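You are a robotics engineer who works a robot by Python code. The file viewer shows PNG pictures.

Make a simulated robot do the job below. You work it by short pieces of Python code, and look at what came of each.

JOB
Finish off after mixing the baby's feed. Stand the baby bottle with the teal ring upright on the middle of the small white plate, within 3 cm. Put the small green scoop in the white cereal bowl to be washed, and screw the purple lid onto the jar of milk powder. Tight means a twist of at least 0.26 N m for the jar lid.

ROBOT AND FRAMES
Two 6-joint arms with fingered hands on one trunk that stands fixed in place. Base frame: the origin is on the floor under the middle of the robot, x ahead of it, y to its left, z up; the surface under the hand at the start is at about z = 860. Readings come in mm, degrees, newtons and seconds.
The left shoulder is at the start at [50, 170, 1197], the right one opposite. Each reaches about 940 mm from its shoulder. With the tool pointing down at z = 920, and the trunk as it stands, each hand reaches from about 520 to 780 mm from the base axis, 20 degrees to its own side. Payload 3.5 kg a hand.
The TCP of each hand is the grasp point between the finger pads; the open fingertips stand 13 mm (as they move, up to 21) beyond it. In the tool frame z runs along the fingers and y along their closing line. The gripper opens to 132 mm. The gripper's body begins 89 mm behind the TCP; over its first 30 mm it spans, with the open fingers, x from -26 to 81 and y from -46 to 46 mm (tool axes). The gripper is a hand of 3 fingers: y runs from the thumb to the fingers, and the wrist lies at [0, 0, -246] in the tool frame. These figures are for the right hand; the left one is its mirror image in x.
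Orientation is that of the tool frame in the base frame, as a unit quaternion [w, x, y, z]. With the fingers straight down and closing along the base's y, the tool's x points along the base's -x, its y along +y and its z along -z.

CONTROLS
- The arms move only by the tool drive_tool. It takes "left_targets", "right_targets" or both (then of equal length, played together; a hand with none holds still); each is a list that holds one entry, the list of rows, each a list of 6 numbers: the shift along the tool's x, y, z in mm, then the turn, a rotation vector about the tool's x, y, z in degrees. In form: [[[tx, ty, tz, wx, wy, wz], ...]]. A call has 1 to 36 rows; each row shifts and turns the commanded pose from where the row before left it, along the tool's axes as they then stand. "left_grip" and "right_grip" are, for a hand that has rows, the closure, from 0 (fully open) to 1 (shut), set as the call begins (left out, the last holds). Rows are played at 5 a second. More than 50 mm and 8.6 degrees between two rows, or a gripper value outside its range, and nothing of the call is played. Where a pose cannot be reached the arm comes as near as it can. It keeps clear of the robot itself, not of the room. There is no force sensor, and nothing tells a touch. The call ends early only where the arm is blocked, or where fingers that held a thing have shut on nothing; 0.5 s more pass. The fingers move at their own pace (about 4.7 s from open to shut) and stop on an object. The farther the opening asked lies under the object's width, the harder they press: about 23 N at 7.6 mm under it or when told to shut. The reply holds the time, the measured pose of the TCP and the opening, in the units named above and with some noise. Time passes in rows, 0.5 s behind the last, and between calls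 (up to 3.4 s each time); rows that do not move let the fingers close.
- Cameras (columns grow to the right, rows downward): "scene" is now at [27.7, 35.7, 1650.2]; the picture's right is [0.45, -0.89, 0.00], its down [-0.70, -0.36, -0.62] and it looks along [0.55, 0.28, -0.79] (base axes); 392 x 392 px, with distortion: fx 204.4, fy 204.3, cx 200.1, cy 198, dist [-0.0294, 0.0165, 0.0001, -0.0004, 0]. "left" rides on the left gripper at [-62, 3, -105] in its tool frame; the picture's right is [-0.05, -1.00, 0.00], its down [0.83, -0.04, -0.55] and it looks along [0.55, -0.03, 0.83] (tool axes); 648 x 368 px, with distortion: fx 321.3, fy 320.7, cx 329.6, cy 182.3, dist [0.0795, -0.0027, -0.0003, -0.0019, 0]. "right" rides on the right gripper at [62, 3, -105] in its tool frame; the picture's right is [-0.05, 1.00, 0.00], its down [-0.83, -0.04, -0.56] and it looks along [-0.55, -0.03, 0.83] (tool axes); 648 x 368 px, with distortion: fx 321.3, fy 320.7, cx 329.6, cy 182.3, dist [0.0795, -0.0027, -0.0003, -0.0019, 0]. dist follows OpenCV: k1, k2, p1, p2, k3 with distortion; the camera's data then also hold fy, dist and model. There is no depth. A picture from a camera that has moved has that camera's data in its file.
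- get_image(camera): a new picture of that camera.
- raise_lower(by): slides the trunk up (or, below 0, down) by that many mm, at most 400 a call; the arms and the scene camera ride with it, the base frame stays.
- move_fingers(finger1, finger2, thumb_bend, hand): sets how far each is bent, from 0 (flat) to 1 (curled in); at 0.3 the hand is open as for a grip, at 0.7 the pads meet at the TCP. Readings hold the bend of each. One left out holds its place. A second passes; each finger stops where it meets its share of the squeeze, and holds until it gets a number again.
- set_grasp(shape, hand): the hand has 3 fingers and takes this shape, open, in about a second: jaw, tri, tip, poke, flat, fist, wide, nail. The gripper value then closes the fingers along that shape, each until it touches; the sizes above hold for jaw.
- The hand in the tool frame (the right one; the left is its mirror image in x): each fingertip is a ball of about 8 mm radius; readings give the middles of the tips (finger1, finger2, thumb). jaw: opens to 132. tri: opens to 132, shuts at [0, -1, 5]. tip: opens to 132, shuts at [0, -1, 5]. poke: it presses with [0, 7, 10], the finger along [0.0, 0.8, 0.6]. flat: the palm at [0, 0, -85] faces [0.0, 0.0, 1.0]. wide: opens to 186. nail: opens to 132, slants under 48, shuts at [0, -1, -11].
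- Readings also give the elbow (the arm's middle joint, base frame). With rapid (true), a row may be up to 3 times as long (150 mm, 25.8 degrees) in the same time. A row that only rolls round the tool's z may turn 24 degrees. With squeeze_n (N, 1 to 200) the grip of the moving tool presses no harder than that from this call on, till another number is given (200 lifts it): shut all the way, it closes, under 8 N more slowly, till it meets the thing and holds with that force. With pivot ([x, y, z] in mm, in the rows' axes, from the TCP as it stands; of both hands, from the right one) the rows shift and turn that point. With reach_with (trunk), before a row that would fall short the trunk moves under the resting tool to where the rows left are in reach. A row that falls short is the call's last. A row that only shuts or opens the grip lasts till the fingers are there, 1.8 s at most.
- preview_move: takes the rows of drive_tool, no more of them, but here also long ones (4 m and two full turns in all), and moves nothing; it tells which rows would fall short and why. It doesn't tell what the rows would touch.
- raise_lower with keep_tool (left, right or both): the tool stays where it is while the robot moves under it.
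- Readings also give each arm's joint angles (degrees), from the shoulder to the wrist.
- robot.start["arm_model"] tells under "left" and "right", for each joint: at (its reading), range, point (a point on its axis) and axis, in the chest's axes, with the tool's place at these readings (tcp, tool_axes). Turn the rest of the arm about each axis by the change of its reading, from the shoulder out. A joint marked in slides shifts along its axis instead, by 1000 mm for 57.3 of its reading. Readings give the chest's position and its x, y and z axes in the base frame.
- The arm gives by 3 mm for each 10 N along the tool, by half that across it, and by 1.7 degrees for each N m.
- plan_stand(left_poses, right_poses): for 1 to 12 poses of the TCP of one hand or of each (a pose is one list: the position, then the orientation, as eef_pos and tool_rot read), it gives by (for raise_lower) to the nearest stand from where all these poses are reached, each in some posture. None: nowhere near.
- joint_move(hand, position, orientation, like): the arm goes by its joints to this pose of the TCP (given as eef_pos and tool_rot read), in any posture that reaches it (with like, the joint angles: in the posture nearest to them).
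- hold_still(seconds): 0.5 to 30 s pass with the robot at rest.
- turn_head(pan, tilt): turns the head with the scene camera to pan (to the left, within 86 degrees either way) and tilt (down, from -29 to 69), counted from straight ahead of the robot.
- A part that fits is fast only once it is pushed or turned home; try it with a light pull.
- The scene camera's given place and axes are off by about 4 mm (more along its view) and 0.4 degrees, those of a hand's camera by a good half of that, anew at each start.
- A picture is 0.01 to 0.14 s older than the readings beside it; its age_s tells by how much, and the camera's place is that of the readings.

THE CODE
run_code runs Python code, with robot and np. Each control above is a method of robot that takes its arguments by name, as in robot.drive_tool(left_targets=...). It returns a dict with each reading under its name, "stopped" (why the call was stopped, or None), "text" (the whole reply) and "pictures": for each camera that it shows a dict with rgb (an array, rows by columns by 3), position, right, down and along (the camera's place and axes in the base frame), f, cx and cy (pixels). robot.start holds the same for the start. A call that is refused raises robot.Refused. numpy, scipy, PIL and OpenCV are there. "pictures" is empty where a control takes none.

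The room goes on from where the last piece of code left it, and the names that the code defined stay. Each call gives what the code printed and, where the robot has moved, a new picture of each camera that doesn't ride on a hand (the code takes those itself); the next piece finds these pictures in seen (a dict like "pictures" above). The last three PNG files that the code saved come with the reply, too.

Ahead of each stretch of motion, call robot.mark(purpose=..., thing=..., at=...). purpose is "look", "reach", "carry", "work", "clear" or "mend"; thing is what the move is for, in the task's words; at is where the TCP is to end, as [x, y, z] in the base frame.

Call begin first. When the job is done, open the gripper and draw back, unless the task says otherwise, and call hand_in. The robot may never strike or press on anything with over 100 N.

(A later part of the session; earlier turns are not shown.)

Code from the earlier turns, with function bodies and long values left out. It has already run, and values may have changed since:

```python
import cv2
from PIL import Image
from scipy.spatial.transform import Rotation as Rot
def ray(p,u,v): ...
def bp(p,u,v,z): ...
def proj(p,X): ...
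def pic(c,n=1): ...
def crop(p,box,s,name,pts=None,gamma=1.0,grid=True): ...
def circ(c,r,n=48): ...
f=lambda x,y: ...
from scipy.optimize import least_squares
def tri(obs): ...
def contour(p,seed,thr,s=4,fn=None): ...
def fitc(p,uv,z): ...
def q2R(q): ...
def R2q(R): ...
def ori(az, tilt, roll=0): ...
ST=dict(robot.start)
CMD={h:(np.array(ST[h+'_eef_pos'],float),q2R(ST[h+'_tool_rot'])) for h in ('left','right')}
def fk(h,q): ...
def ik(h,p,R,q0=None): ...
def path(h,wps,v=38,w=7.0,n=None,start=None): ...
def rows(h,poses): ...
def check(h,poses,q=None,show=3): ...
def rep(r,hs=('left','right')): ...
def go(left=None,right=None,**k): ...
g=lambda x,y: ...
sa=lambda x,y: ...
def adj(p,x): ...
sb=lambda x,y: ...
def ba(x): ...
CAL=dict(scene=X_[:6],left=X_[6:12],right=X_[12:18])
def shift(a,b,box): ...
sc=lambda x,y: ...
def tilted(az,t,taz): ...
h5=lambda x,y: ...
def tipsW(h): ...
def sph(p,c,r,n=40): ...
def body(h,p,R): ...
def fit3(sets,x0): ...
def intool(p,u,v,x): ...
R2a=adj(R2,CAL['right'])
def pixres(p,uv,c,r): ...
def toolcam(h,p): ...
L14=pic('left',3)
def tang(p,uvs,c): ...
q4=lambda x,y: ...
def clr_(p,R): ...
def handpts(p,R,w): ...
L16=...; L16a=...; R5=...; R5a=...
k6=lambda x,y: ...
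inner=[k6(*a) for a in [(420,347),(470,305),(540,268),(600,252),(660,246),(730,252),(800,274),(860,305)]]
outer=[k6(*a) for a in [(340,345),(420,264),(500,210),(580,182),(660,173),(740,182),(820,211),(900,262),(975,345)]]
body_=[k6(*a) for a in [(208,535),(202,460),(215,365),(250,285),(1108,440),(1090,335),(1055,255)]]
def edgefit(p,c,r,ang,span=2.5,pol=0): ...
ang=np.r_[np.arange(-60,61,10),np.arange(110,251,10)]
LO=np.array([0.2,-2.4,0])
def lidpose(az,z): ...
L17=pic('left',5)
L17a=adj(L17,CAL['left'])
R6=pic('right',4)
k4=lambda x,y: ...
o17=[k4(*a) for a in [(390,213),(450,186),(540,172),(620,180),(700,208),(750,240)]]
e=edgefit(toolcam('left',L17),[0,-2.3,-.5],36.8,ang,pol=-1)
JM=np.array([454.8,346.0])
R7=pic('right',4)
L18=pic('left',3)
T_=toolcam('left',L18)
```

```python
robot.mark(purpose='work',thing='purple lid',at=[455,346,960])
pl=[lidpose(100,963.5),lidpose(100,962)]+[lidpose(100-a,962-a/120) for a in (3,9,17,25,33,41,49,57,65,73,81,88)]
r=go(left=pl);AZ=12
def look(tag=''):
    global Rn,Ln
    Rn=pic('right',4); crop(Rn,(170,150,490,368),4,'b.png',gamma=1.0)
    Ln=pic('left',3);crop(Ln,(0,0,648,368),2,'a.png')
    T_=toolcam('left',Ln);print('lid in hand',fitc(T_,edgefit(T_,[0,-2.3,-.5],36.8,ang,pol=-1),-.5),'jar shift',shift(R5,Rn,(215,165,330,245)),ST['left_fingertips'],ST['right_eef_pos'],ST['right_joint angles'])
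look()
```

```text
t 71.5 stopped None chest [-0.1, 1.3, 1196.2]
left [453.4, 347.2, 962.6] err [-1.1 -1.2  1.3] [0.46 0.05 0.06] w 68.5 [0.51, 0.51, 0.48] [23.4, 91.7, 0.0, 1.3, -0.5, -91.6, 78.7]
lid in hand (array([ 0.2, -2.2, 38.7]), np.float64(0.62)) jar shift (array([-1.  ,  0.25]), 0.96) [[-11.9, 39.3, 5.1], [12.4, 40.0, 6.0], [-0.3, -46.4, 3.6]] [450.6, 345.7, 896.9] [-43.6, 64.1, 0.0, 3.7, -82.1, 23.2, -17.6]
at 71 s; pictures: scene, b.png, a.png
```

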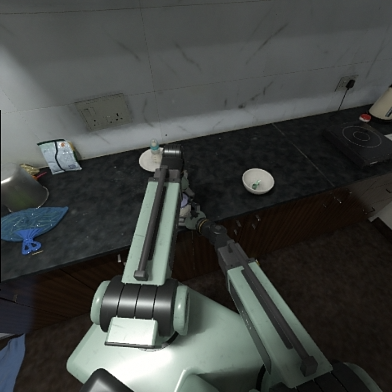

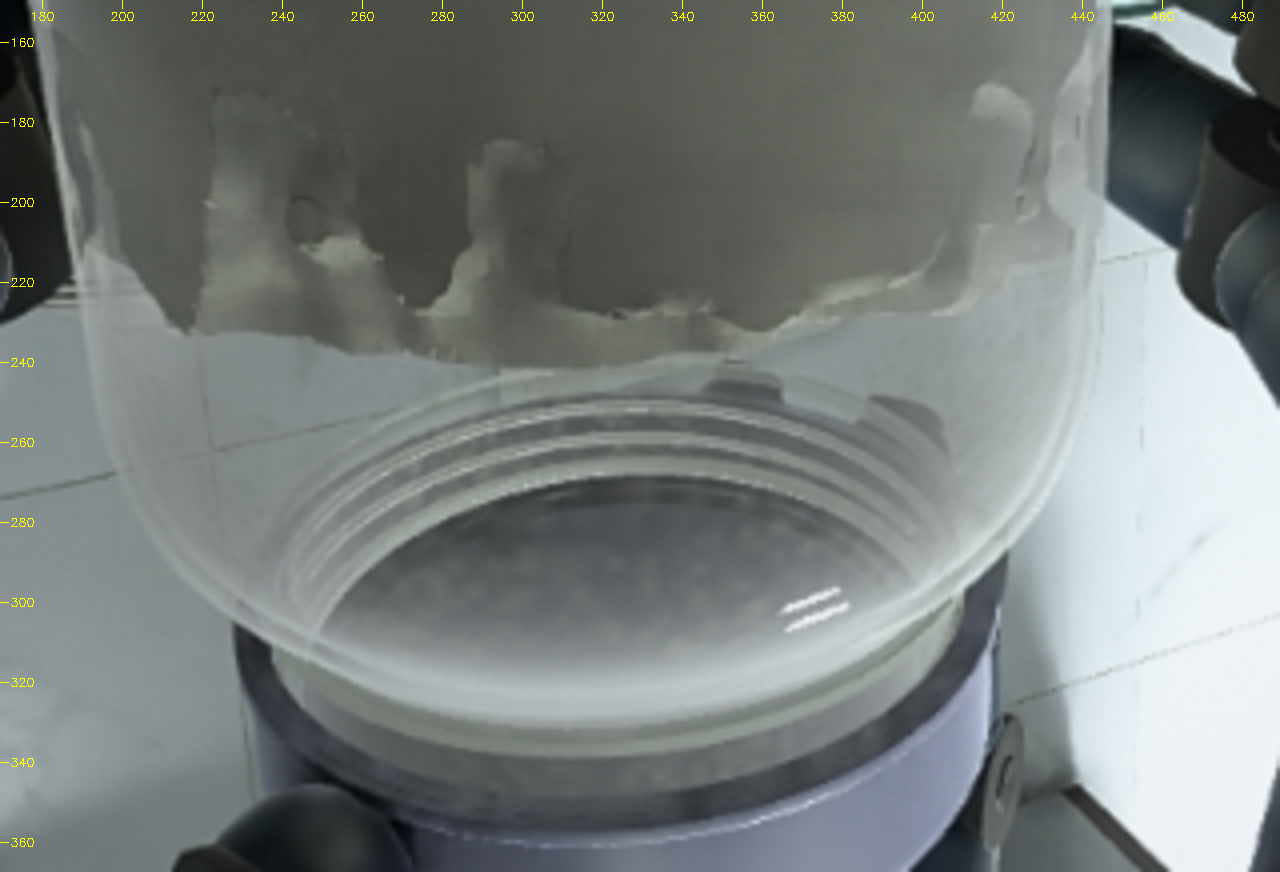

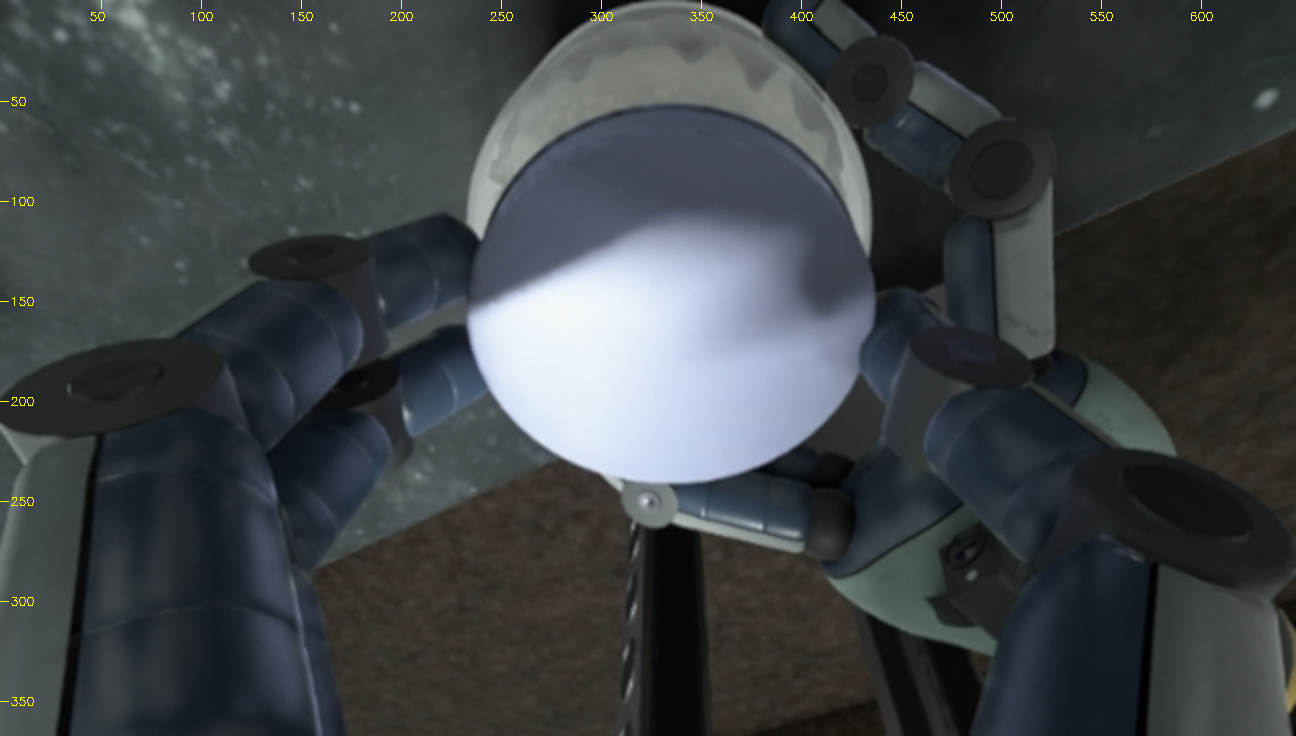

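```python
def turn(d,dz,step=8.2,**k):
    global AZ
    n=int(np.ceil(d/step))+1;vel=np.ones(n);vel[0]=vel[-1]=.5;t=np.cumsum(vel)/vel.sum();z=CMD['left'][0][2]
    r=go(left=[lidpose(AZ-d*x,z-dz*x) for x in t],**k);AZ-=d
    q=r['left_joint angles'];print('AZ',AZ,'lag by joints',round(q[6]+q[0]-90-AZ,2));return r
r=turn(150,2.0);look()
```

```text
t 76.2 stopped None chest [0.2, 1.2, 1196.2]
left [457.5, 344.8, 961.4] err [1.2 0.7 2.1] [-0.02 -0.25  0.31] w 68.5 [0.51, 0.51, 0.48] [23.1, 91.5, 0.0, 1.2, 0.1, -91.2, -70.8]
AZ -138 lag by joints 0.3
lid in hand (array([ 0.9, -2.7, 37.7]), np.float64(0.98)) jar shift (array([-2.25,  0.25]), 0.95) [[-11.9, 39.3, 5.1], [12.4, 40.0, 6.0], [-0.3, -46.4, 3.6]] [450.4, 344.3, 898.5] [-43.6, 64.1, 0.0, 3.7, -82.1, 23.2, -17.7]
at 76 s; pictures: scene, b.png, a.png
```

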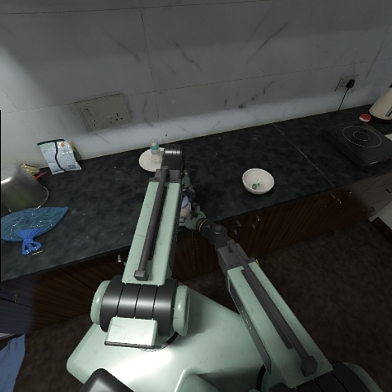

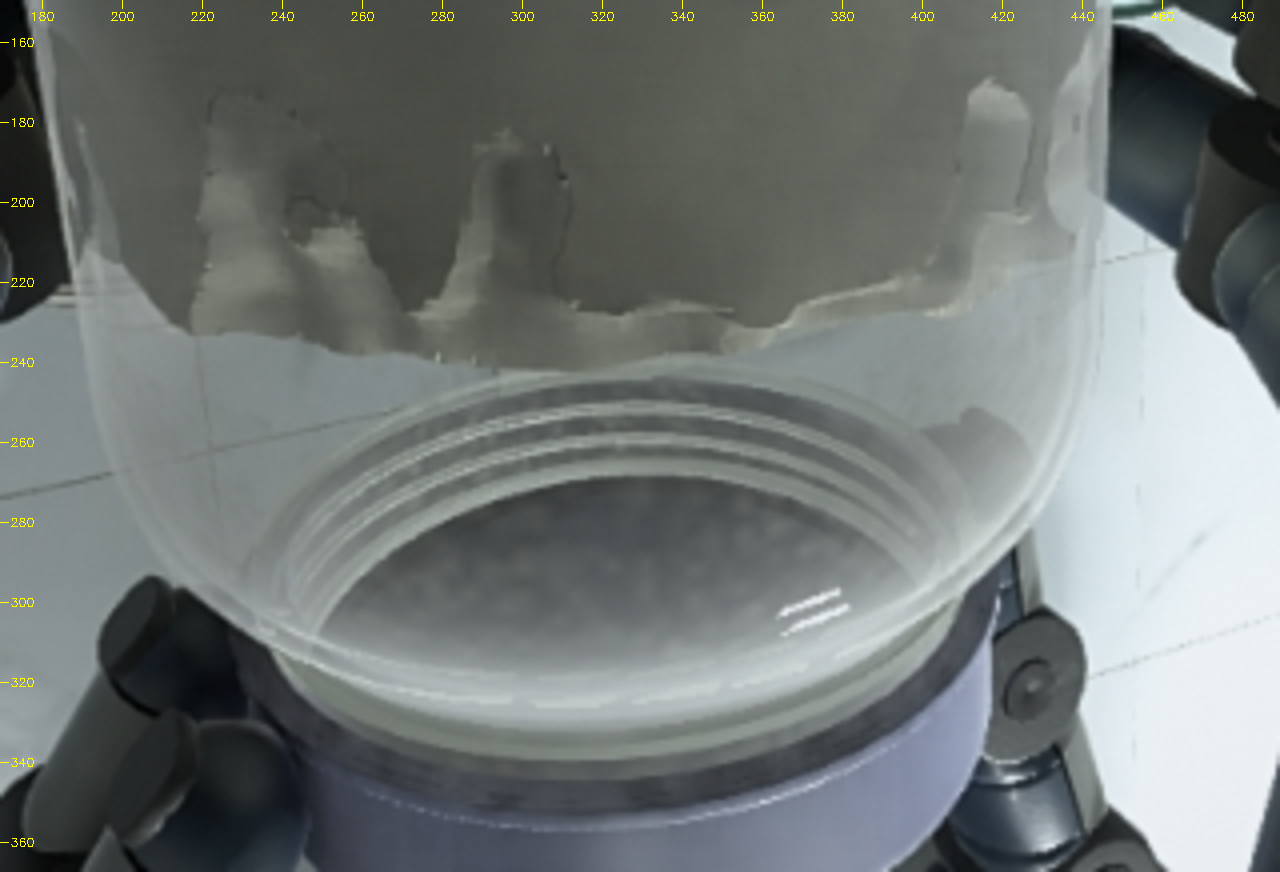

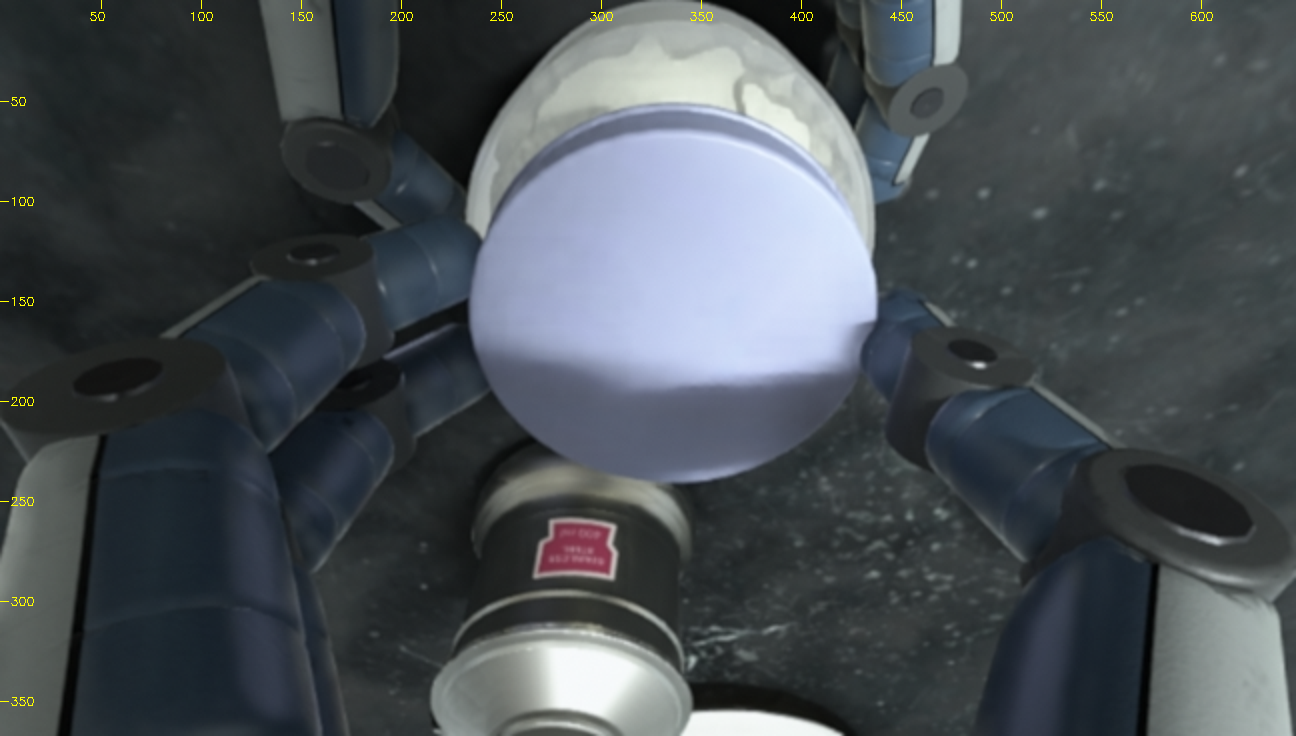

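```python
JM=np.array([454.6,346.0])
for i in range(3):
    r=turn(32,0.3);look()
    q=r['left_joint angles']
    if q[6]+q[0]-90-AZ>0.65 or abs(shift(R5,Rn,(215,165,330,245))[0][0])>6 or shift(R5,Rn,(215,165,330,245))[1]<.85: break
```

```text
t 77.7 stopped None chest [-0.0, 1.3, 1196.2]
left [454.5, 343.1, 960.0] err [-0.3 -0.5  1. ] [ 0.14 -0.33  1.14] w 68.3 [0.51, 0.51, 0.48] [23.1, 91.3, 0.0, 1.1, 0.0, -90.9, -101.9]
AZ -170 lag by joints 1.2
lid in hand (array([-0.2, -2.1, 36. ]), np.float64(1.63)) jar shift (array([2.5, 0. ]), 0.94) [[-11.9, 39.3, 5.1], [11.7, 39.3, 5.4], [-0.3, -46.4, 3.6]] [450.7, 344.7, 898.6] [-43.8, 64.0, 0.0, 3.7, -81.5, 22.5, -17.9]
at 78 s; pictures: scene, b.png, a.png
```

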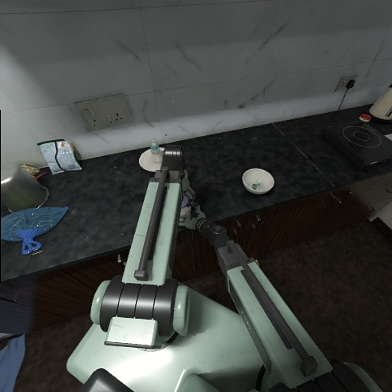

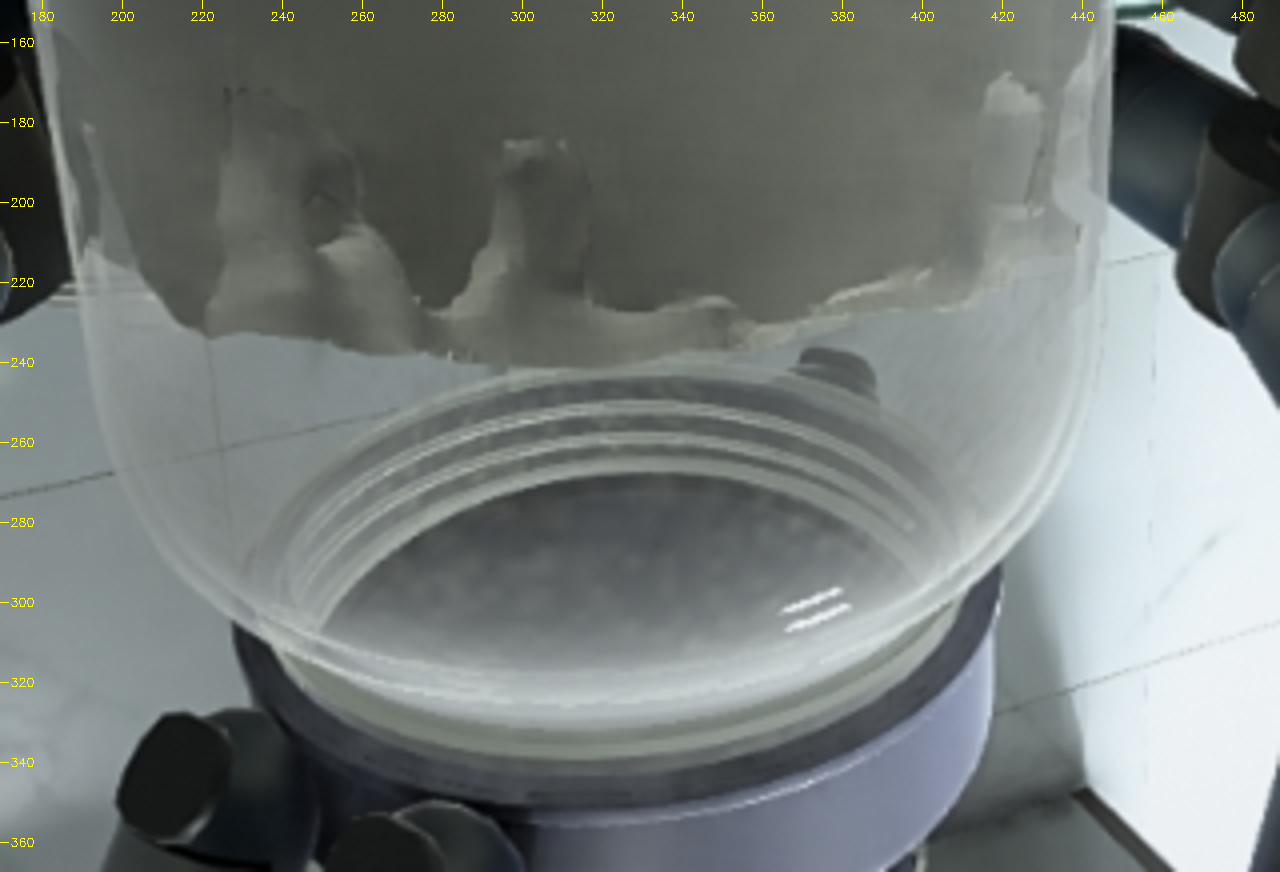

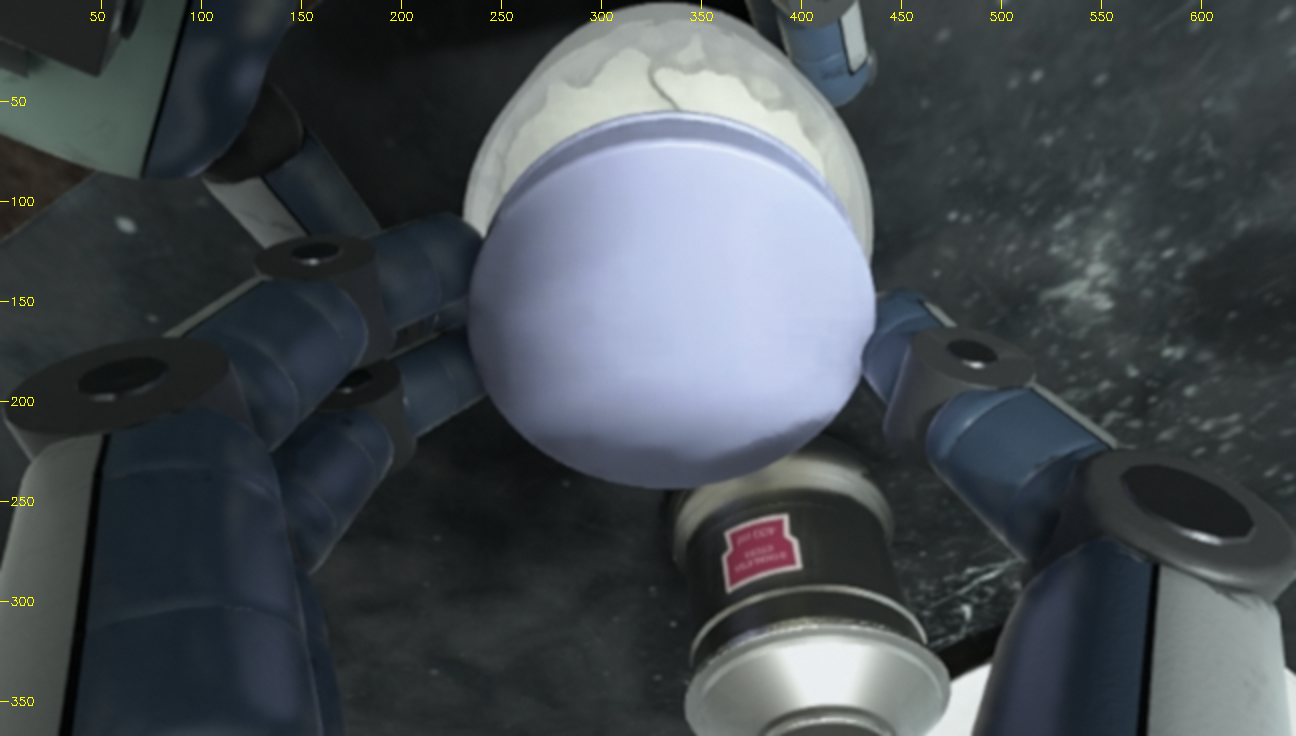

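```python
def camR(p): return Rot.from_matrix(np.array([p['right'],p['down'],p['along']]).T)
Rc=ori(100,0).inv()*camR(L17)
for i in range(3):
    a=pic('left');b=pic('right')
    print('left twist',np.degrees((camR(a)*Rc.inv()*ori(AZ,0).inv()).as_rotvec()).round(2),'right',np.degrees((camR(b)*camR(R6).inv()).as_rotvec()).round(2))
print(shift(R6,b,(495,80,620,108)))
```

```text
left twist [ 0.09 -0.48  1.3 ] right [ 0.01 -0.05 -0.65]
left twist [ 0.09 -0.48  1.3 ] right [ 0.01 -0.05 -0.65]
left twist [ 0.09 -0.48  1.3 ] right [ 0.01 -0.05 -0.65]
(array([ 4.5 , -0.25]), 0.97)
at 78 s; pictures: none, as the robot has not moved
```

```python
robot.mark(purpose='clear',thing='purple lid',at=[330,520,1090])
r=go(left=[CMD['left']]*2,left_grip=0.34)
p,R=CMD['left']
r=go(left=path('left',[(p+[0,0,65],R)],v=18),right=[CMD['right']],right_grip=0.0)
plL=path('left',[([430,400,1075],ori(AZ+6,0)),([330,520,1090],ori(AZ+26,0))],v=24)
plR=path('right',[([432,280,908],ori(78,69.5)),([414,195,930],ori(91,70))],n=len(plL))
t=robot.preview_move(left_targets=[rows('left',plL)],right_targets=[rows('right',plR)])['text'];print(t)
if t.startswith('every') and r['right_gripper_width']>120:
    robot.mark(purpose='clear',thing='jar of milk powder',at=[414,195,930])
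    r=go(left=plL,right=plR,left_grip=0)
Rf=adj(pic('right',4),CAL['right']);Image.fromarray(Rf['rgb'][::-1,::-1]).resize((1296,736),Image.BICUBIC).save('a.png')
S=adj(pic('scene',6),CAL['scene']); crop(S,(120,125,290,240),8,'b.png',gamma=.8)
```

```text
t 79.1 stopped None chest [0.3, 1.4, 1196.2]
left [454.4, 342.9, 959.0] err [-0.4 -0.7  0. ] [-0.23 -0.02  0.1 ] w 87.2 [0.44, 0.44, 0.43] [23.1, 91.2, 0.0, 1.2, 0.0, -91.3, -103.0]
t 80.8 stopped None chest [0.2, 1.4, 1196.2]
left [454.4, 343.3, 1024.3] err [-0.4 -0.3  0.3] [-0.22 -0.13  0.1 ] w 87.2 [0.44, 0.44, 0.43] [23.1, 99.5, 0.0, 1.5, 0.0, -99.5, -103.0]
right [450.6, 344.8, 898.4] err [-0.5 -1.1  0.9] [-0.06  0.12  0.25] w 131.9 [0.3, 0.3, 0.3] [-43.6, 64.1, 0.0, 3.7, -82.1, 23.3, -17.6]
every row is in reach
left fingertips at the last pose, as now bent (base frame): [[351.0, 469.0, 1086.0], [370.0, 484.0, 1086.0], [299.0, 561.0, 1087.0]]
right fingertips at the last pose, as now bent (base frame): [[340.0, 195.0, 917.0], [340.0, 203.0, 939.0], [489.0, 200.0, 929.0]]
t 83.8 stopped None chest [0.1, 1.4, 1196.2]
left [329.5, 519.0, 1090.9] err [-0.5 -1.   0.9] [ 0.36 -0.   -0.25] w 131.7 [0.3, 0.3, 0.3] [51.2, 107.5, 0.0, 2.7, -0.2, -107.2, -105.4]
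right [412.4, 194.5, 930.8] err [-1.6 -0.5  0.8] [ 0.08  0.16 -0.1 ] w 131.9 [0.3, 0.3, 0.3] [-19.8, 65.0, 0.0, 0.7, -101.6, 65.2, -18.9]
at 84 s; pictures: scene, a.png, b.png
```

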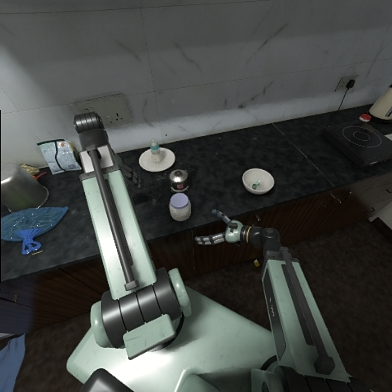

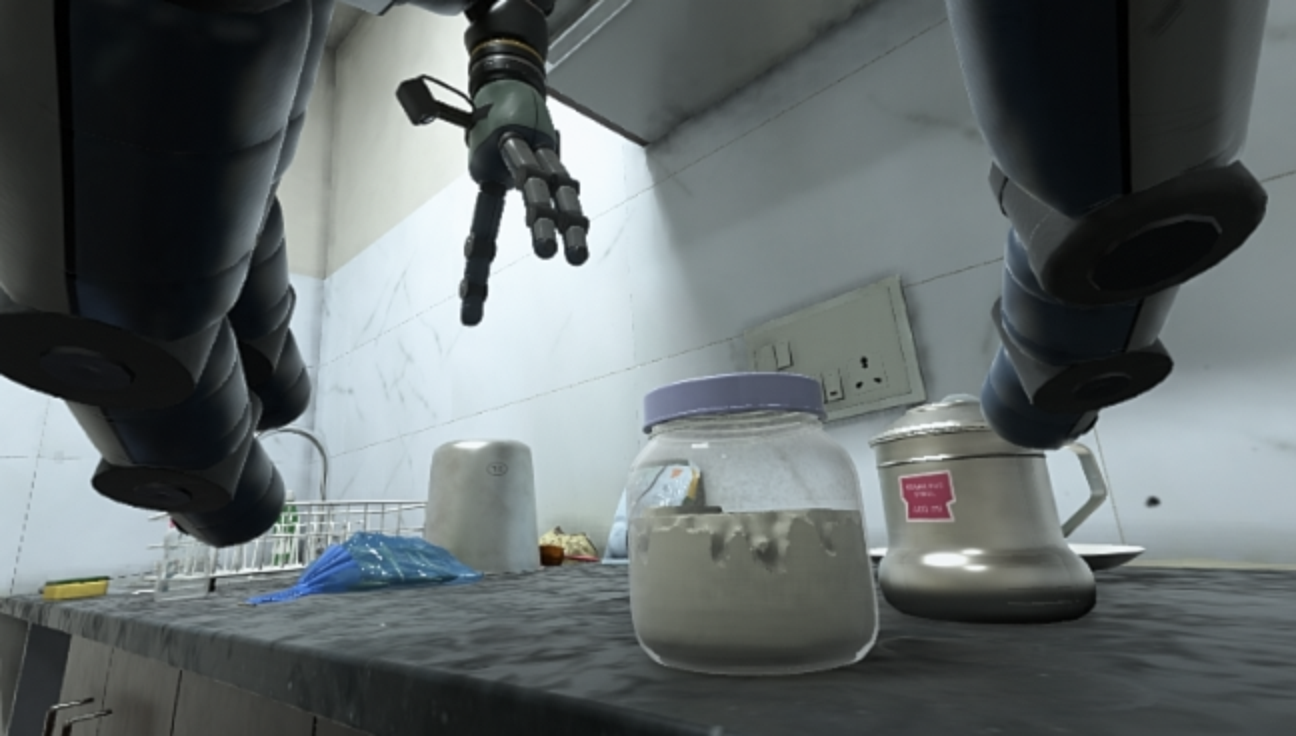

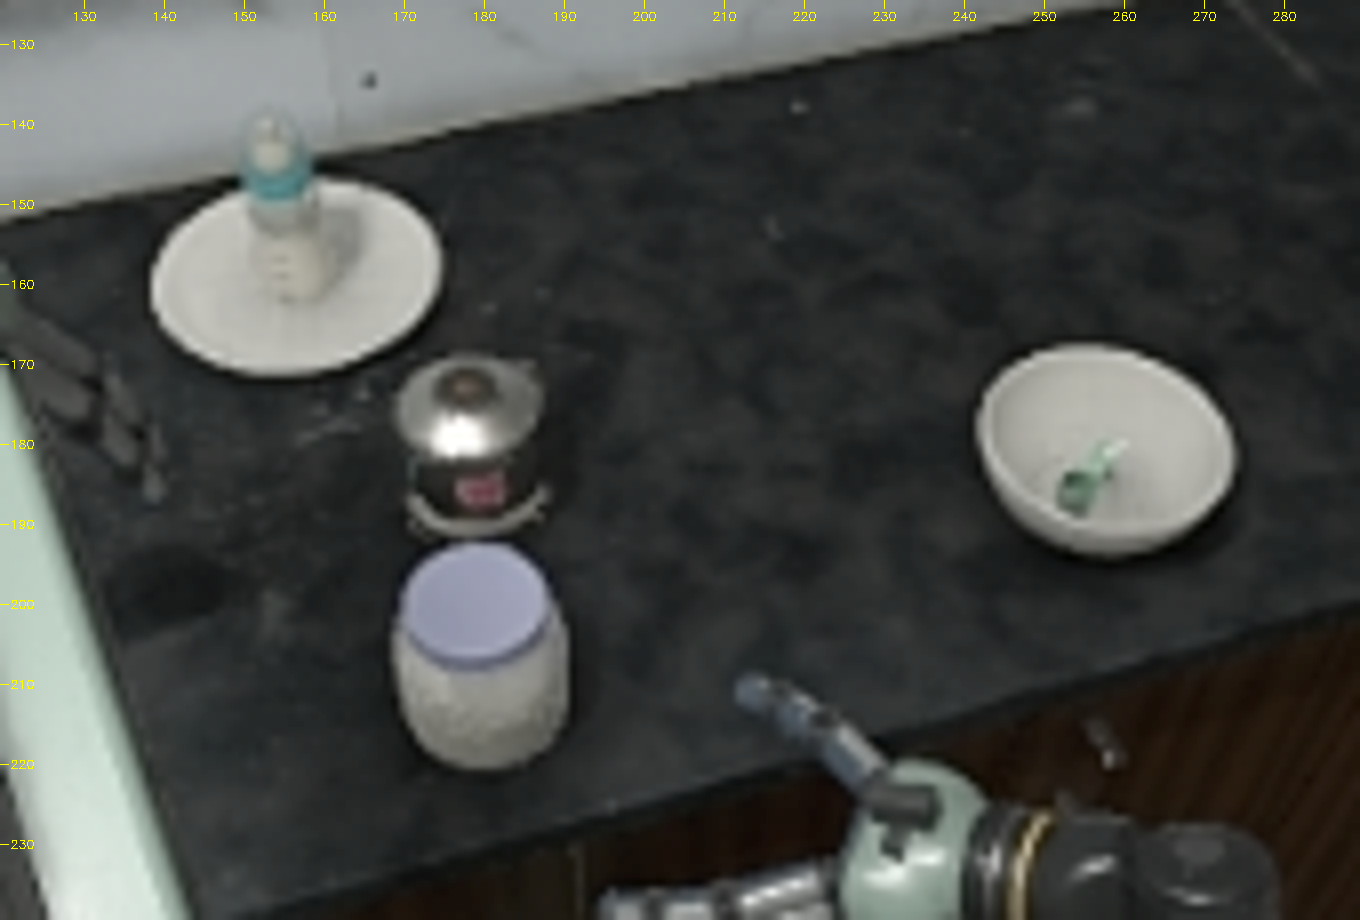

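```python
crop(Rf,(200,120,350,200),8,'a.png',pts=np.vstack([circ([454.8,344.8,z],37) for z in (945.5,960.5)]))
pc=fitc(S,contour(S,(145,162),125)[::5],878)[0];b=bp(S,153.3,143.3,977);print(pc,b,np.linalg.norm(pc[:2]-b[:2]))
```

```text
[685.  641.4  88.6] [701.91015247 646.22209879 977.        ] 17.58425128382127
at 84 s; pictures: a.png
```

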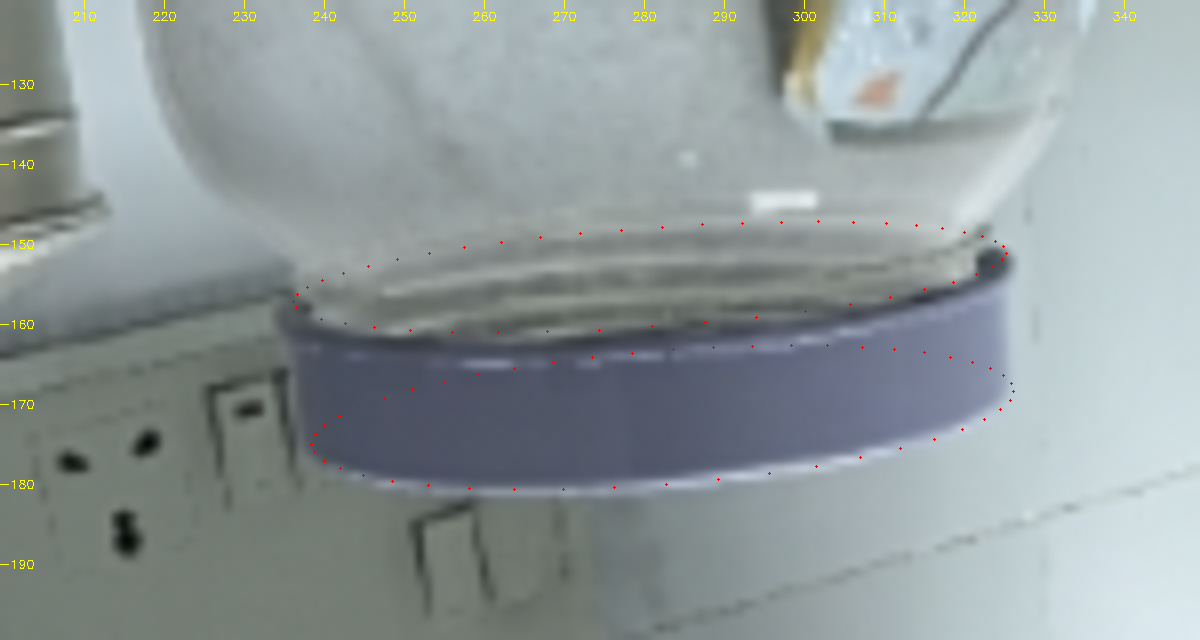

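Request:
hand_in()

```text
Handed in.
```

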